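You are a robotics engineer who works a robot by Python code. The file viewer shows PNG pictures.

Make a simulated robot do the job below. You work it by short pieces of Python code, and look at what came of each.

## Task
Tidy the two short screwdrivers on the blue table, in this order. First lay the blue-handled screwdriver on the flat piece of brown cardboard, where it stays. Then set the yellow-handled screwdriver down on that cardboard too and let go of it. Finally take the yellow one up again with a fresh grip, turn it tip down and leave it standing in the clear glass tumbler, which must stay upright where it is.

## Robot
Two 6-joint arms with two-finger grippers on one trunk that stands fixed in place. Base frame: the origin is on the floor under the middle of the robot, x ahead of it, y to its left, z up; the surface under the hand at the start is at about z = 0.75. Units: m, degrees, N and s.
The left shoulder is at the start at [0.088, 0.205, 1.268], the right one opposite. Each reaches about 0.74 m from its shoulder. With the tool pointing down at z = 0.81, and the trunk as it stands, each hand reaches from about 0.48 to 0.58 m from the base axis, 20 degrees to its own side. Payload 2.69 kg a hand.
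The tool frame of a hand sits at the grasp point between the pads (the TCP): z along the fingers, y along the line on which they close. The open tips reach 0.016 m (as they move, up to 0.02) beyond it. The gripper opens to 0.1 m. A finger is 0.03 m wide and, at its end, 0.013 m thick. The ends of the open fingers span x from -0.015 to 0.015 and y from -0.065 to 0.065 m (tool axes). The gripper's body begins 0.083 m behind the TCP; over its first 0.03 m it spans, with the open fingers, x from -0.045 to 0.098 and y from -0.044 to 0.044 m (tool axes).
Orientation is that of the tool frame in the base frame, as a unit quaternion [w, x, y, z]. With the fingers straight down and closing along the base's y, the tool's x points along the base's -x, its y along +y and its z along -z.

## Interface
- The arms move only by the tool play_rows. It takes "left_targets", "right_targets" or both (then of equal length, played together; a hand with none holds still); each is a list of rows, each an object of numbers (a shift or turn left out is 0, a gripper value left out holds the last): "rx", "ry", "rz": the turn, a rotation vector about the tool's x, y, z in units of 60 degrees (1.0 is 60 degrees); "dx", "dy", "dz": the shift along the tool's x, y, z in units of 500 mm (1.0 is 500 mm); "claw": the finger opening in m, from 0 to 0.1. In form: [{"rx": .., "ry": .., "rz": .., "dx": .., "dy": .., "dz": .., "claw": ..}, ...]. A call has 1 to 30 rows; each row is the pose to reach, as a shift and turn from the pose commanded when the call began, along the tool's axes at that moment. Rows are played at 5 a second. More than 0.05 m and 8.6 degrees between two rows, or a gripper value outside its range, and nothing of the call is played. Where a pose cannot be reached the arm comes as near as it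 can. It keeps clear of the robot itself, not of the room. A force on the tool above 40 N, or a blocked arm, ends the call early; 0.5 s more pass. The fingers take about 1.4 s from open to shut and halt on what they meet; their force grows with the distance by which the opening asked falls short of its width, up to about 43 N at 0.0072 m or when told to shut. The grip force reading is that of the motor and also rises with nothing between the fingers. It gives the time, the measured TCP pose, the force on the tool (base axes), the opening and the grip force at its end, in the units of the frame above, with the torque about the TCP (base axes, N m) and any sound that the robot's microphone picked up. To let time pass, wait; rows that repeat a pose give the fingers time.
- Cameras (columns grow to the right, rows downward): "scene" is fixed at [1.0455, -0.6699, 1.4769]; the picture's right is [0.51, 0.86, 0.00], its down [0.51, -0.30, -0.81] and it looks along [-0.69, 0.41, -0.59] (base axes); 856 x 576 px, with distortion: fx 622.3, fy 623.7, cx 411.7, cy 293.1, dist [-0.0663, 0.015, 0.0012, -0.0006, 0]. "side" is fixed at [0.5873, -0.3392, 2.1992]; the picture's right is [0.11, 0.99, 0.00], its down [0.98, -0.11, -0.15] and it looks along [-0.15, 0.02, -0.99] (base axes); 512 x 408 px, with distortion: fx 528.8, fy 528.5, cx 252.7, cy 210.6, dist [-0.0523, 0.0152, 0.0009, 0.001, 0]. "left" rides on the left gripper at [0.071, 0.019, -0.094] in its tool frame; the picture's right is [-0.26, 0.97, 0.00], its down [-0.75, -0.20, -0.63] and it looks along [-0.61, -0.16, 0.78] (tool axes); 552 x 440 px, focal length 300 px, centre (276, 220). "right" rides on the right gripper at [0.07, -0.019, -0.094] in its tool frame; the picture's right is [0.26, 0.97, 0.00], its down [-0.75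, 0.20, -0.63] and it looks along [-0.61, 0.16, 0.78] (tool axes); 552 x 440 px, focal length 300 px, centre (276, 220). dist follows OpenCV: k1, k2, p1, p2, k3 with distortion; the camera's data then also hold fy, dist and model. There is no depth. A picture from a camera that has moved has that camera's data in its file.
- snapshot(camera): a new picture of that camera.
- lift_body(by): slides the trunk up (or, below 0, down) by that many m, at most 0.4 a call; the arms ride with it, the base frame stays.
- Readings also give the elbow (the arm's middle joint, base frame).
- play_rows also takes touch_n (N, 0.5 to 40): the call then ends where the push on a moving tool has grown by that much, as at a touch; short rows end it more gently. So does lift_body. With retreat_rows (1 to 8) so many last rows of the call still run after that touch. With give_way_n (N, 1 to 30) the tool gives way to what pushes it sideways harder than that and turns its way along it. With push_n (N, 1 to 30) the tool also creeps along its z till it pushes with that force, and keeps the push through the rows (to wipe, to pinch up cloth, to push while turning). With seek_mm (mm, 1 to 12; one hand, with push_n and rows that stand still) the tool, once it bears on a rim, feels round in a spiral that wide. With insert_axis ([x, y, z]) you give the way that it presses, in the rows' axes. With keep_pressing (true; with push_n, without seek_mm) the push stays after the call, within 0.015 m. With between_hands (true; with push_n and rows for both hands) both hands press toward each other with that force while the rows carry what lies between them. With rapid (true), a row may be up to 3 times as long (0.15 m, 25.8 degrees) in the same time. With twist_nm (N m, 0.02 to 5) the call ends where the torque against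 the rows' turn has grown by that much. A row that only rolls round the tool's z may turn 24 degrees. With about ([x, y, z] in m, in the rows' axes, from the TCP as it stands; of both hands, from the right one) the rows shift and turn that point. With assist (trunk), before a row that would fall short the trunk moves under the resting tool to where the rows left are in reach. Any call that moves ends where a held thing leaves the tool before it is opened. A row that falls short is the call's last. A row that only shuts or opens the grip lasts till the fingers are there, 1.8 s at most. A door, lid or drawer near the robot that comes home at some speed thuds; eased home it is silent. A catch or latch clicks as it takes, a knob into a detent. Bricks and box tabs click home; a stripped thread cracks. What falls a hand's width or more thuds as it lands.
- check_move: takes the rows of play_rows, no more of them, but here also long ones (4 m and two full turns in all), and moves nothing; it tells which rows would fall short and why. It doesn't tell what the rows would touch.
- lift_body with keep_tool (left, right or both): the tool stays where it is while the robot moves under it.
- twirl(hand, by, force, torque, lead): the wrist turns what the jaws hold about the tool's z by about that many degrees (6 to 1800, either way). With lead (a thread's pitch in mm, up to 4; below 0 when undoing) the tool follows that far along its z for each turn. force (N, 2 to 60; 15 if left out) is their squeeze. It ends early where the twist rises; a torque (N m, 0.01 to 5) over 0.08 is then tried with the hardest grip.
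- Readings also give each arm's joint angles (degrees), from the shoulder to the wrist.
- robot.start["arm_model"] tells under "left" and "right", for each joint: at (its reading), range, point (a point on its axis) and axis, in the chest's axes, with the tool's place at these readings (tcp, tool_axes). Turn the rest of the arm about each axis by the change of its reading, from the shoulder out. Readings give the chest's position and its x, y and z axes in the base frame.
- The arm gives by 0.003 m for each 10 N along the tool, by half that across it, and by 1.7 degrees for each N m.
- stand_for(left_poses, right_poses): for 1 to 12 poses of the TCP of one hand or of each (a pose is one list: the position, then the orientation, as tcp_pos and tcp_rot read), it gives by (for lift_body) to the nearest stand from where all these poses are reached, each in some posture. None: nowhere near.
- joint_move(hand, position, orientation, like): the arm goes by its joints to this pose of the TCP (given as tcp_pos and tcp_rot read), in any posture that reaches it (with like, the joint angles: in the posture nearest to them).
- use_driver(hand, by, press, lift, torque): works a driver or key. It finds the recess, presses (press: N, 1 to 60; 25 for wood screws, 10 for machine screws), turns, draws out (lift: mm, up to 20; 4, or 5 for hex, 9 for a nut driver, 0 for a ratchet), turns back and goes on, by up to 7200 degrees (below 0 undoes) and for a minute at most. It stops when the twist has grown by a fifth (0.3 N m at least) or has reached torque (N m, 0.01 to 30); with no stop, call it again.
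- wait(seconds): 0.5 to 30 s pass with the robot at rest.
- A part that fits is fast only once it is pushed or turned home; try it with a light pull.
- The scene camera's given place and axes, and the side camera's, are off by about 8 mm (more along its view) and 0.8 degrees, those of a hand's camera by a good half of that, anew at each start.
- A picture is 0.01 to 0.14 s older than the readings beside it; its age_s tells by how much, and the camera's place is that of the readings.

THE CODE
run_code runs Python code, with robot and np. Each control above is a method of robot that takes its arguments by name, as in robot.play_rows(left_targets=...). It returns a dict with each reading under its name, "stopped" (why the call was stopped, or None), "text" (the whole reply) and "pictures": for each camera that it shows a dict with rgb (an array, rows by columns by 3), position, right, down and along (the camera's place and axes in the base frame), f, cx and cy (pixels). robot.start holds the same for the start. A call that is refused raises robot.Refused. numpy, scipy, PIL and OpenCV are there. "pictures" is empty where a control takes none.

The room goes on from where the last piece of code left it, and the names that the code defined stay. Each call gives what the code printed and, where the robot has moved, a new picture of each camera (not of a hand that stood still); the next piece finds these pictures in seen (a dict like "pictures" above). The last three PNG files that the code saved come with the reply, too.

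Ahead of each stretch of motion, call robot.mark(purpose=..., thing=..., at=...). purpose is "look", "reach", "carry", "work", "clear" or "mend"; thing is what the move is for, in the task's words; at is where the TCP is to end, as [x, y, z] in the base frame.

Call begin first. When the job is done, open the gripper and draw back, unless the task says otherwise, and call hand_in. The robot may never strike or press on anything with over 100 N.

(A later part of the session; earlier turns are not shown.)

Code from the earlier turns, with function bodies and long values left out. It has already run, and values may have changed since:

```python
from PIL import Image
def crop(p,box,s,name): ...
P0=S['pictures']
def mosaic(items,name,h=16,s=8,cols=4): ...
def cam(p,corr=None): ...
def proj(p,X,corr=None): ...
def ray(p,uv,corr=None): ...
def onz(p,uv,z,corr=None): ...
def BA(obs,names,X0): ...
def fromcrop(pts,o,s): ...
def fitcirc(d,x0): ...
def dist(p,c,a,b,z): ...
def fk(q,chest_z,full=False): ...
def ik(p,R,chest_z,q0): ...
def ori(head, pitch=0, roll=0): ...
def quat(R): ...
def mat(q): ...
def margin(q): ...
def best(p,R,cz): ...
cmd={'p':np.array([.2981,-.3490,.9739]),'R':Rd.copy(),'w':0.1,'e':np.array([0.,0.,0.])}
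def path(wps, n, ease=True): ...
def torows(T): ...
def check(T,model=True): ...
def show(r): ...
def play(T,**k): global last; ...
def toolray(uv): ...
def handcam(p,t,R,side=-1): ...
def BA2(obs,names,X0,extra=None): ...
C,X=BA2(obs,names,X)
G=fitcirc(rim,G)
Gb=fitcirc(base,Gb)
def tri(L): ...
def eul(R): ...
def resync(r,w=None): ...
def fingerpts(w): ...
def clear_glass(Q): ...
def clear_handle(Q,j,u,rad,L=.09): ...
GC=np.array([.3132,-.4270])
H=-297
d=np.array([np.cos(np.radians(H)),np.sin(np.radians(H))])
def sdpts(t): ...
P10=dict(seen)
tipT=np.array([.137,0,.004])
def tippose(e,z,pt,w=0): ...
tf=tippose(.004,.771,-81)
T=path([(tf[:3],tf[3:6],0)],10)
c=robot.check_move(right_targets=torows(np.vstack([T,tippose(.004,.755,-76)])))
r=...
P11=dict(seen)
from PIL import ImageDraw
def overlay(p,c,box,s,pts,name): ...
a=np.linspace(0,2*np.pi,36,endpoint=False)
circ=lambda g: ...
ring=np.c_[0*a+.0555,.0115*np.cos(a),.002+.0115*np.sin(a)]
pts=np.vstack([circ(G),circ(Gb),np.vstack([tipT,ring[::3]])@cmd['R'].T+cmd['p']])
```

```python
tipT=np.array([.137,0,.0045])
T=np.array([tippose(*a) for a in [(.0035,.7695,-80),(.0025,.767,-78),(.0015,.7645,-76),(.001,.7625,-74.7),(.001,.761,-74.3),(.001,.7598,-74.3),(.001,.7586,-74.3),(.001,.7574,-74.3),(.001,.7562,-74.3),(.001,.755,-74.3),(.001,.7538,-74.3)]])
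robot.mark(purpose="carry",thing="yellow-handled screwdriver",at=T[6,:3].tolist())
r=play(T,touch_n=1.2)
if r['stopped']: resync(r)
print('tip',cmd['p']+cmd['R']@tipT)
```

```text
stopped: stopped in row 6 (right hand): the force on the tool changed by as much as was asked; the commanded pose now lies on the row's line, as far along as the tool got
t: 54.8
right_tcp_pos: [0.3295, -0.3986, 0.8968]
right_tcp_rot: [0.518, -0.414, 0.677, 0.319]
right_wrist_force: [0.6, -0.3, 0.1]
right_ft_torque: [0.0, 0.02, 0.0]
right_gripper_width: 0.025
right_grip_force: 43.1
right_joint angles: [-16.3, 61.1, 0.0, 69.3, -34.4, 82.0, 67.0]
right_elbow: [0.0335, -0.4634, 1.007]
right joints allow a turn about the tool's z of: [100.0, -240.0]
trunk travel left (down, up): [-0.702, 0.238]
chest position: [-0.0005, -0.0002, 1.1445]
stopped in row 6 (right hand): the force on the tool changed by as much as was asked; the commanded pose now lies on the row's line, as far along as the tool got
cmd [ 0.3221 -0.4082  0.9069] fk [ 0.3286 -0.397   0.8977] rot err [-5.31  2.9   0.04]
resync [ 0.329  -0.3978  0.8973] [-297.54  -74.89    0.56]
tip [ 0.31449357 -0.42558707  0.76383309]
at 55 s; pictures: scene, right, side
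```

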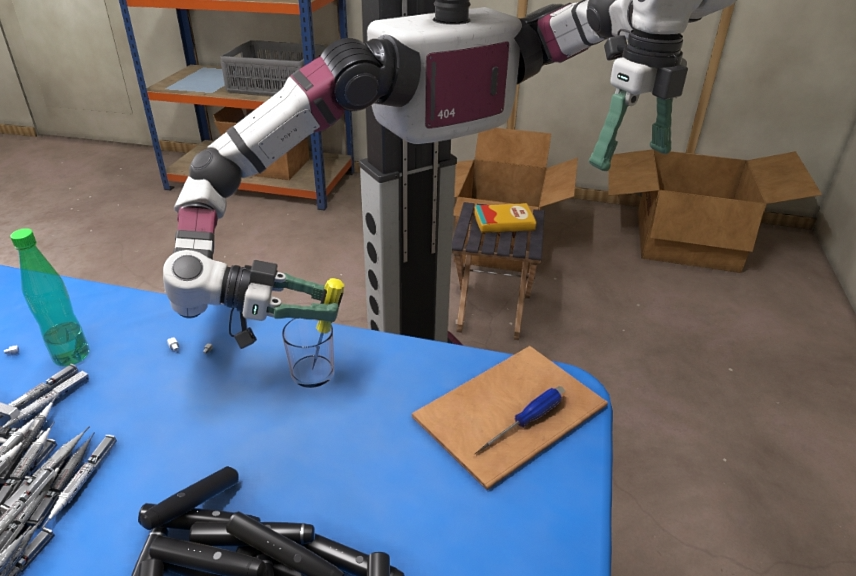

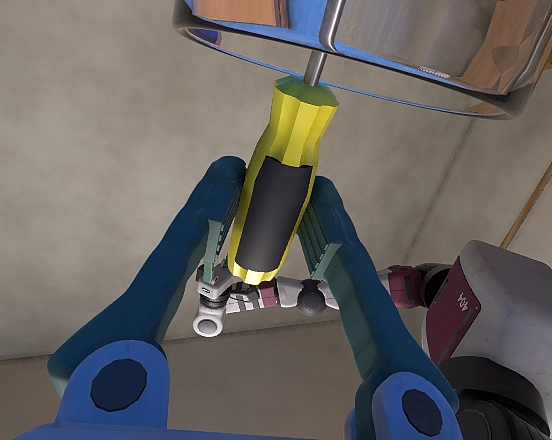

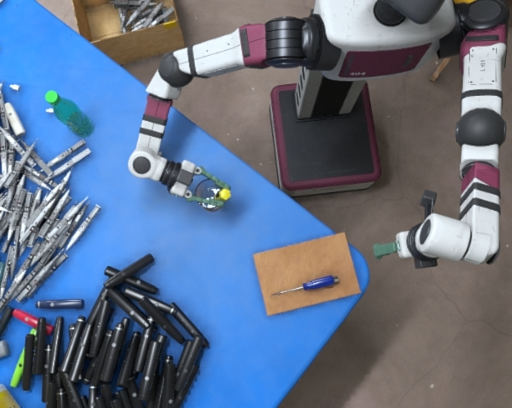

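```python
P12=dict(seen)
ring=np.c_[0*a+.0505,.011*np.cos(a),.0045+.011*np.sin(a)]
pts=np.vstack([circ(G),circ(Gb),np.vstack([tipT,ring[::3]])@cmd['R'].T+cmd['p'],Gb[:3]])
overlay(P12['right'],'right',(170,0,545,170),3,pts,'a.png')
ims=[robot.snapshot(camera='scene')['pictures']['scene']['rgb'].astype(float) for _ in range(2)]+[P12['scene']['rgb'].astype(float)]
ps=dict(P12['scene'],rgb=np.mean(ims,0).astype(np.uint8))
overlay(ps,'scene',(270,270,355,395),8,pts,'b.png')
crop(P12['side'],(180,170,245,220),12,'c.png')
Q=ring@cmd['R'].T+cmd['p']; rr=np.linalg.norm(Q[:,:2]-G[:2],axis=1); print(rr.max(),Q[rr.argmax()])
```

```text
0.034638844953236485 [ 0.3297352  -0.39612663  0.84447443]
at 55 s; pictures: a.png, b.png, c.png
```

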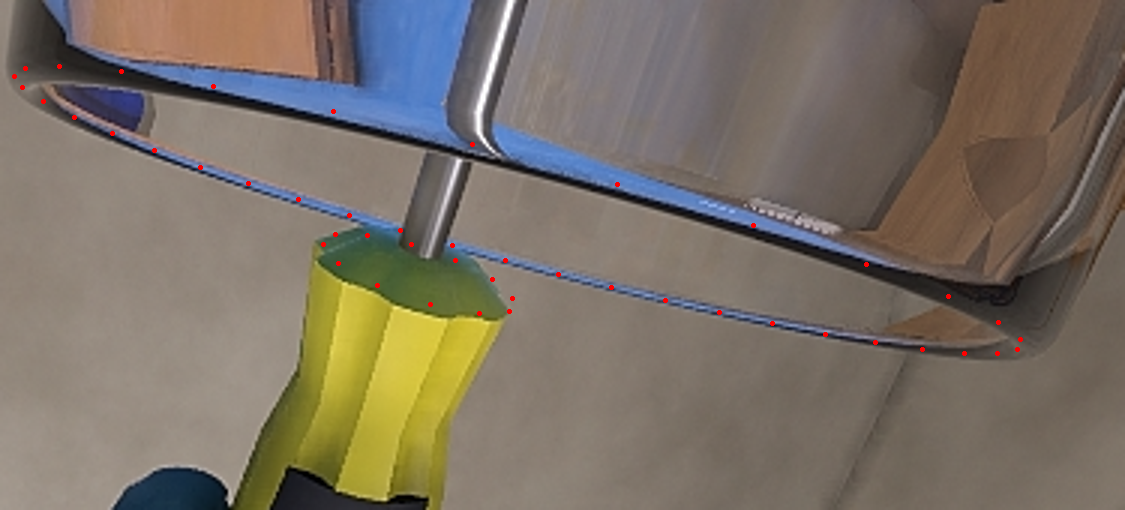

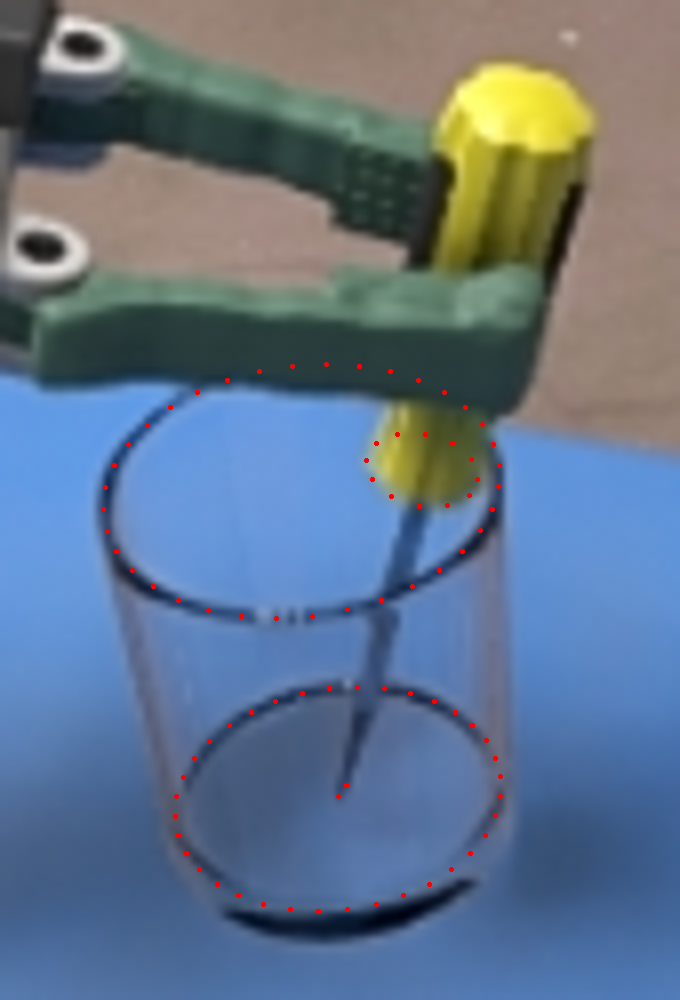

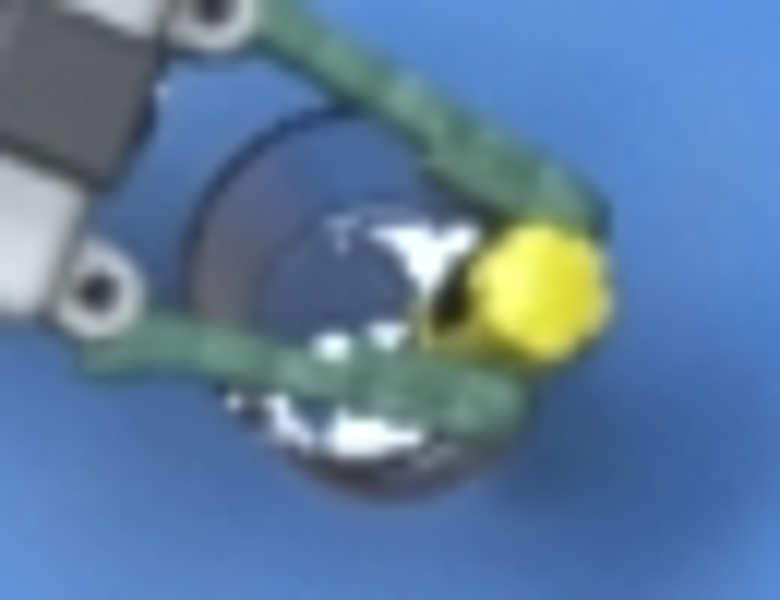

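```python
T=np.array([tippose(*k) for k in [(.0008,.7645,-74.4),(-.0015,.7648,-73.2),(-.004,.7648,-71.7),(-.006,.7646,-70.4),(-.007,.764,-69.7),(-.007,.7632,-69.7),(-.007,.7624,-69.7),(-.007,.7616,-69.7),(-.007,.7608,-69.7),(-.007,.760,-69.7),(-.007,.759,-69.7),(-.007,.758,-69.7),(-.007,.757,-69.7)]])
robot.mark(purpose="carry",thing="yellow-handled screwdriver",at=T[6,:3].tolist())
r=play(T,touch_n=1.2)
if r['stopped']: resync(r)
print('tip',cmd['p']+cmd['R']@tipT)
```

```text
stopped: stopped in row 7 (right hand): the force on the tool changed by as much as was asked; the commanded pose now lies on the row's line, as far along as the tool got
t: 56.8
right_tcp_pos: [0.3309, -0.3929, 0.8923]
right_tcp_rot: [0.485, -0.432, 0.7, 0.296]
right_wrist_force: [-0.6, 0.5, 0.9]
right_ft_torque: [-0.03, 0.08, 0.02]
right_gripper_width: 0.025
right_grip_force: 42.9
right_joint angles: [-17.9, 63.5, 0.0, 73.4, -37.2, 77.3, 69.0]
right_elbow: [0.0295, -0.471, 1.0185]
right joints allow a turn about the tool's z of: [100.0, -240.0]
trunk travel left (down, up): [-0.702, 0.238]
chest position: [-0.0009, 0.0003, 1.1445]
stopped in row 7 (right hand): the force on the tool changed by as much as was asked; the commanded pose now lies on the row's line, as far along as the tool got
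cmd [ 0.329  -0.3978  0.8973] fk [ 0.33   -0.3931  0.893 ] rot err [-5.2   2.18  0.17]
resync [ 0.3305 -0.393   0.8927] [-296.11  -69.3    -0.82]
tip [ 0.31105203 -0.43271519  0.76292429]
at 57 s; pictures: scene, right, side
```

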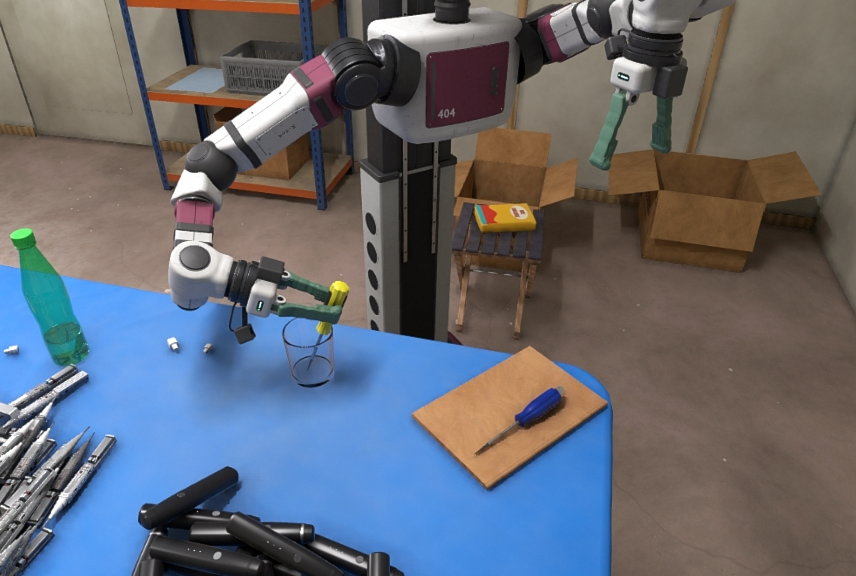

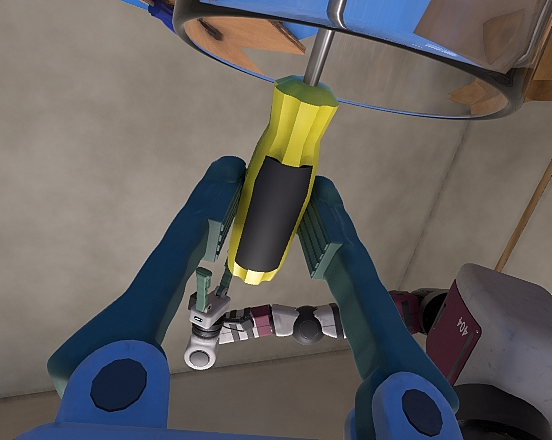

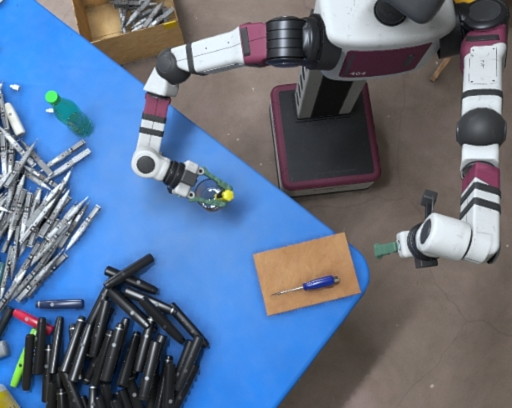

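```python
back=cmd['p']+cmd['R']@[0,0,-.10]+[0,0,.05]
robot.mark(purpose="clear",thing="yellow-handled screwdriver",at=back.tolist())
T=np.array([[*cmd['p'],*cmd['e'],w] for w in (.022,.0255,.029,.029,.0325,.036,.045,.06)])
r=play(T)
```

```text
stopped: None
t: 59.4
right_tcp_pos: [0.3306, -0.3933, 0.8925]
right_tcp_rot: [0.486, -0.431, 0.7, 0.296]
right_wrist_force: [-0.4, 0.3, -0.1]
right_mean force: [-0.07, 0.0, 0.07]
right_ft_torque: [-0.01, 0.03, 0.01]
right_gripper_width: 0.0599
right_grip_force: 0.1
right_joint angles: [-17.9, 63.5, 0.0, 73.3, -37.2, 77.3, 69.0]
right_elbow: [0.0295, -0.471, 1.0185]
right joints allow a turn about the tool's z of: [100.0, -240.0]
trunk travel left (down, up): [-0.702, 0.238]
chest position: [-0.0008, 0.0002, 1.1445]
cmd [ 0.3305 -0.393   0.8927] fk [ 0.33   -0.3936  0.8928] rot err [ 0.09 -0.01 -0.06]
at 59 s; pictures: scene, right, side
```

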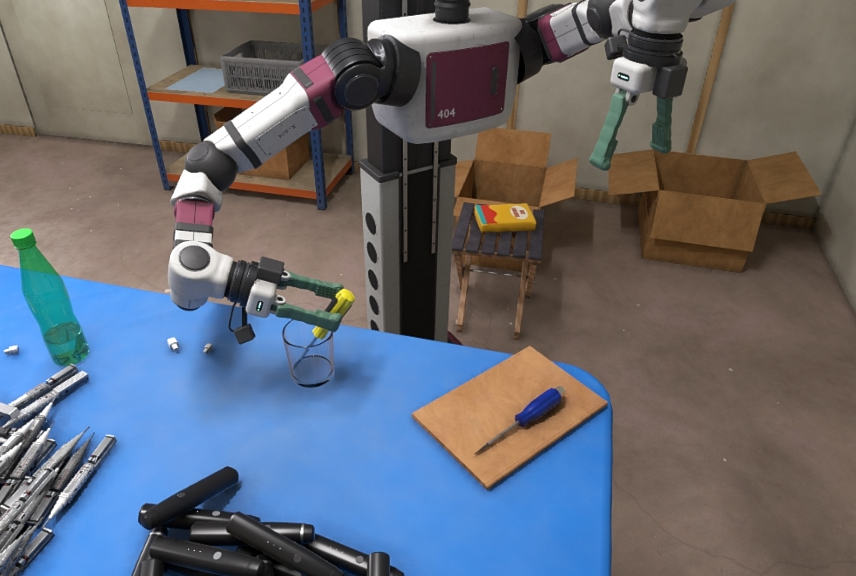

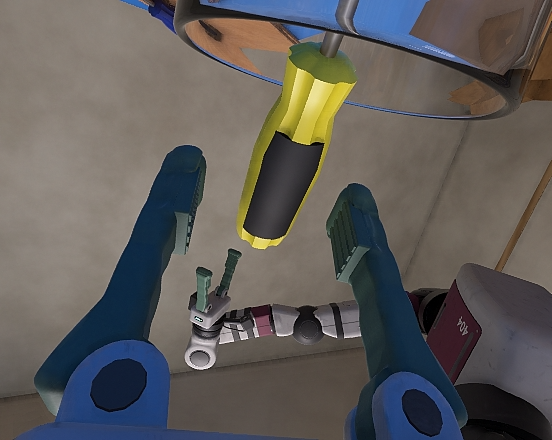

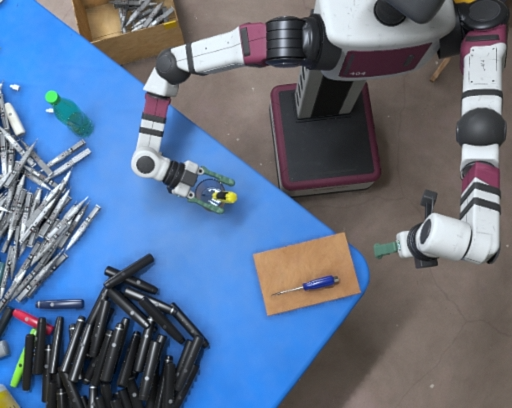

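```python
back=cmd['p']+cmd['R']@[0,0,-.095]+[0,0,.045]
robot.mark(purpose="clear",thing="yellow-handled screwdriver",at=back.tolist())
T=path([(cmd['p']+cmd['R']@[0,0,-.045]+[0,0,.010],cmd['e'],.08),(back,cmd['e']+[0,8,0],.1)],9)
c=robot.check_move(right_targets=torows(T)); print(c['text'])
if 'short' not in c['text']:
    r=play(T)
```

```text
every row is in reach
stopped: None
t: 61.4
right_tcp_pos: [0.29, -0.4739, 0.9713]
right_tcp_rot: [0.436, -0.452, 0.732, 0.265]
right_wrist_force: [0.2, -0.1, -0.4]
right_ft_torque: [0.0, 0.0, -0.02]
right_gripper_width: 0.0988
right_grip_force: 0.0
right_joint angles: [-40.4, 90.6, 0.0, 71.3, -10.0, 81.6, 55.0]
right_elbow: [0.0255, -0.4993, 1.1523]
right joints allow a turn about the tool's z of: [120.0, -220.0]
trunk travel left (down, up): [-0.702, 0.238]
chest position: [-0.0007, 0.0004, 1.1445]
cmd [ 0.2901 -0.4722  0.9712] fk [ 0.2902 -0.4727  0.9715] rot err [0.05 0.02 0.01]
at 61 s; pictures: scene, right, side
```

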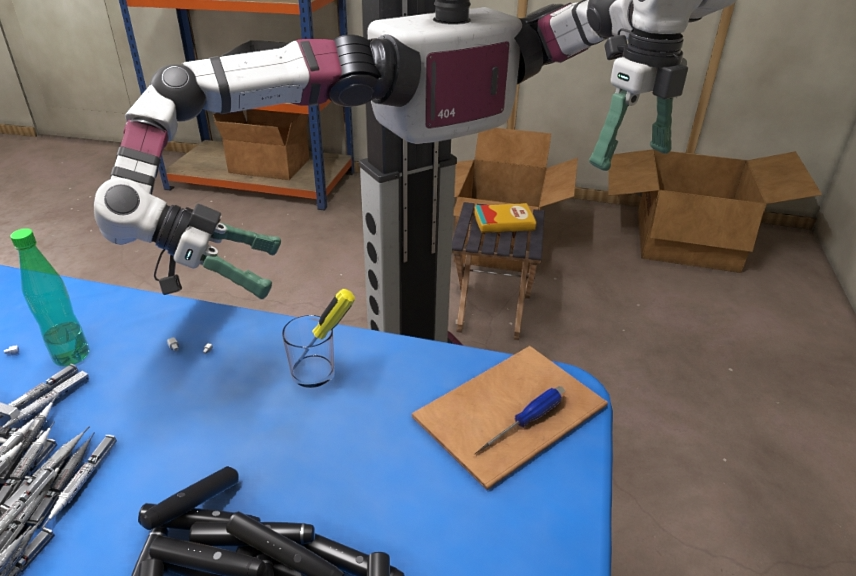

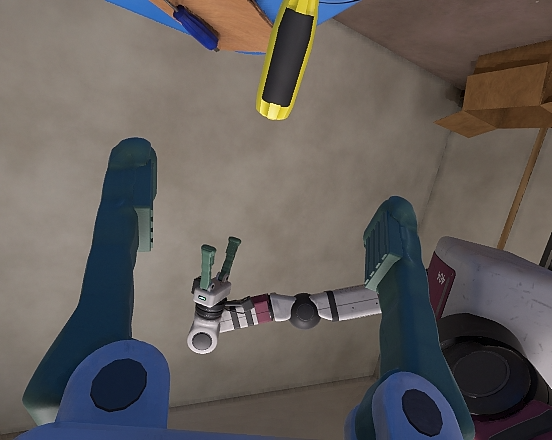

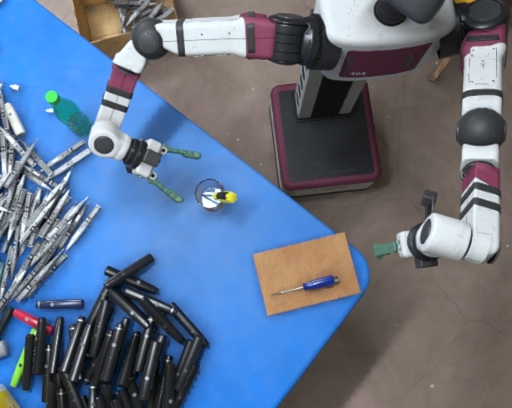

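```python
P13=dict(seen)
overlay(P13['scene'],'scene',(270,275,365,395),8,np.vstack([circ(G),circ(Gb)]),'a.png')
crop(P13['side'],(185,170,250,220),12,'b.png')
df=np.abs(P13['scene']['rgb'].astype(int)-P0['scene']['rgb'].astype(int)).max(2); Image.fromarray(np.clip(df*3,0,255).astype(np.uint8)).save('c.png')
b=tri([('scene',P13['scene'],(348.5,293)),('side',P13['side'],(234,198)),('right',P13['right'],(273,113))]); j=tri([('scene',P13['scene'],(318,334)),('side',P13['side'],(213.5,193))])
u=(j-b)/np.linalg.norm(j-b); print(b,j,'lean',np.degrees(np.arccos(-u[2])),'tip',b+.178*u)
```

```text
[ 0.34318595 -0.3641005   0.91173535] [ 0.31523838 -0.41240834  0.83148136] lean 34.815236679360254 tip [ 0.29229515 -0.4520661   0.76559781]
at 61 s; pictures: a.png, b.png, c.png
```

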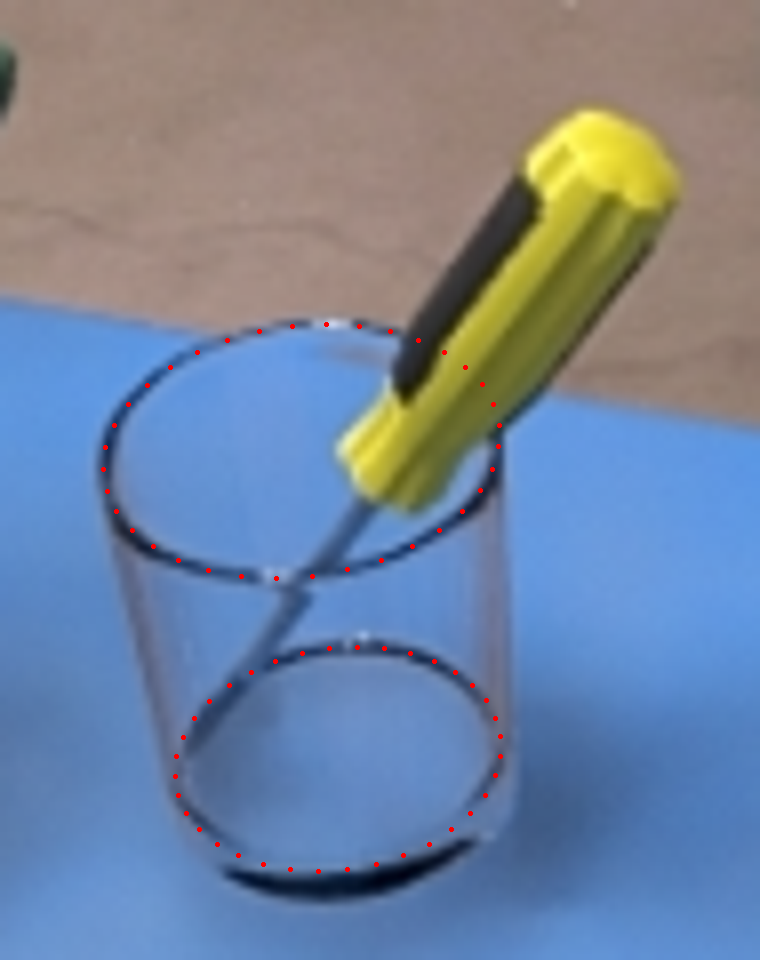

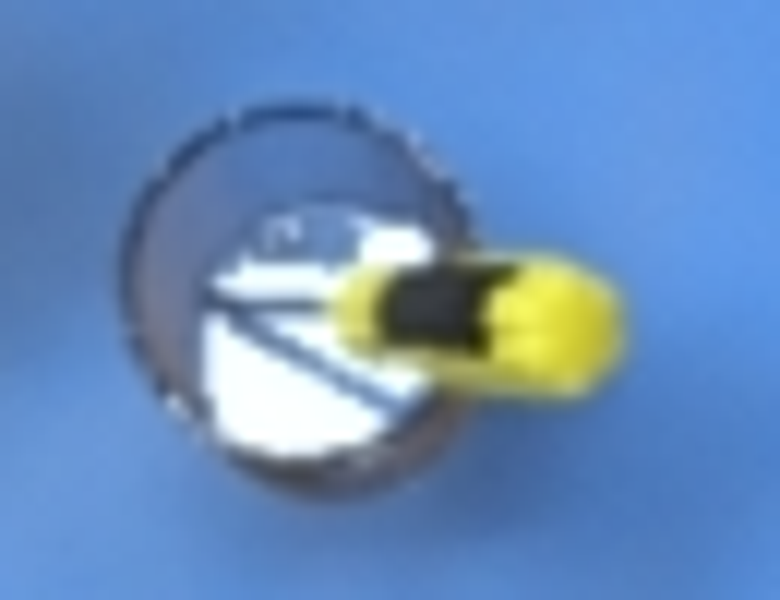

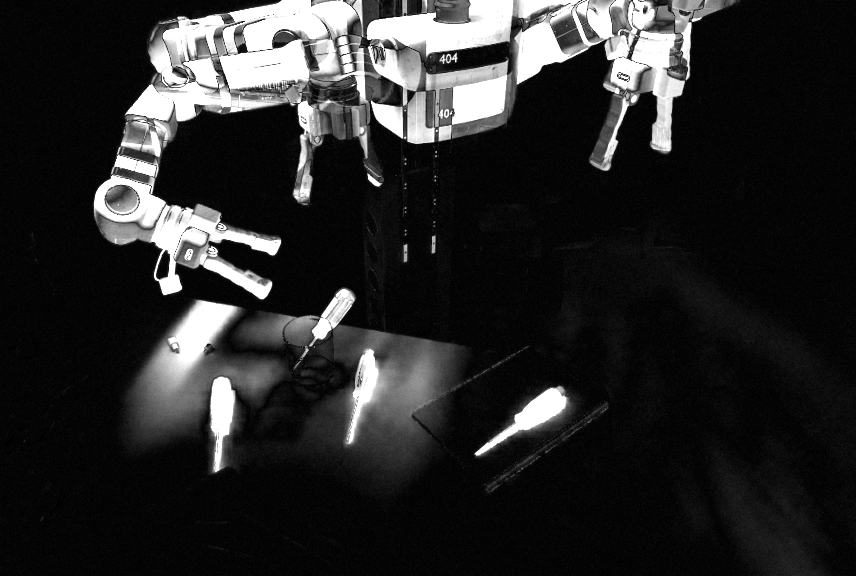

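Request:
hand_in()

```text
Handed in.
```

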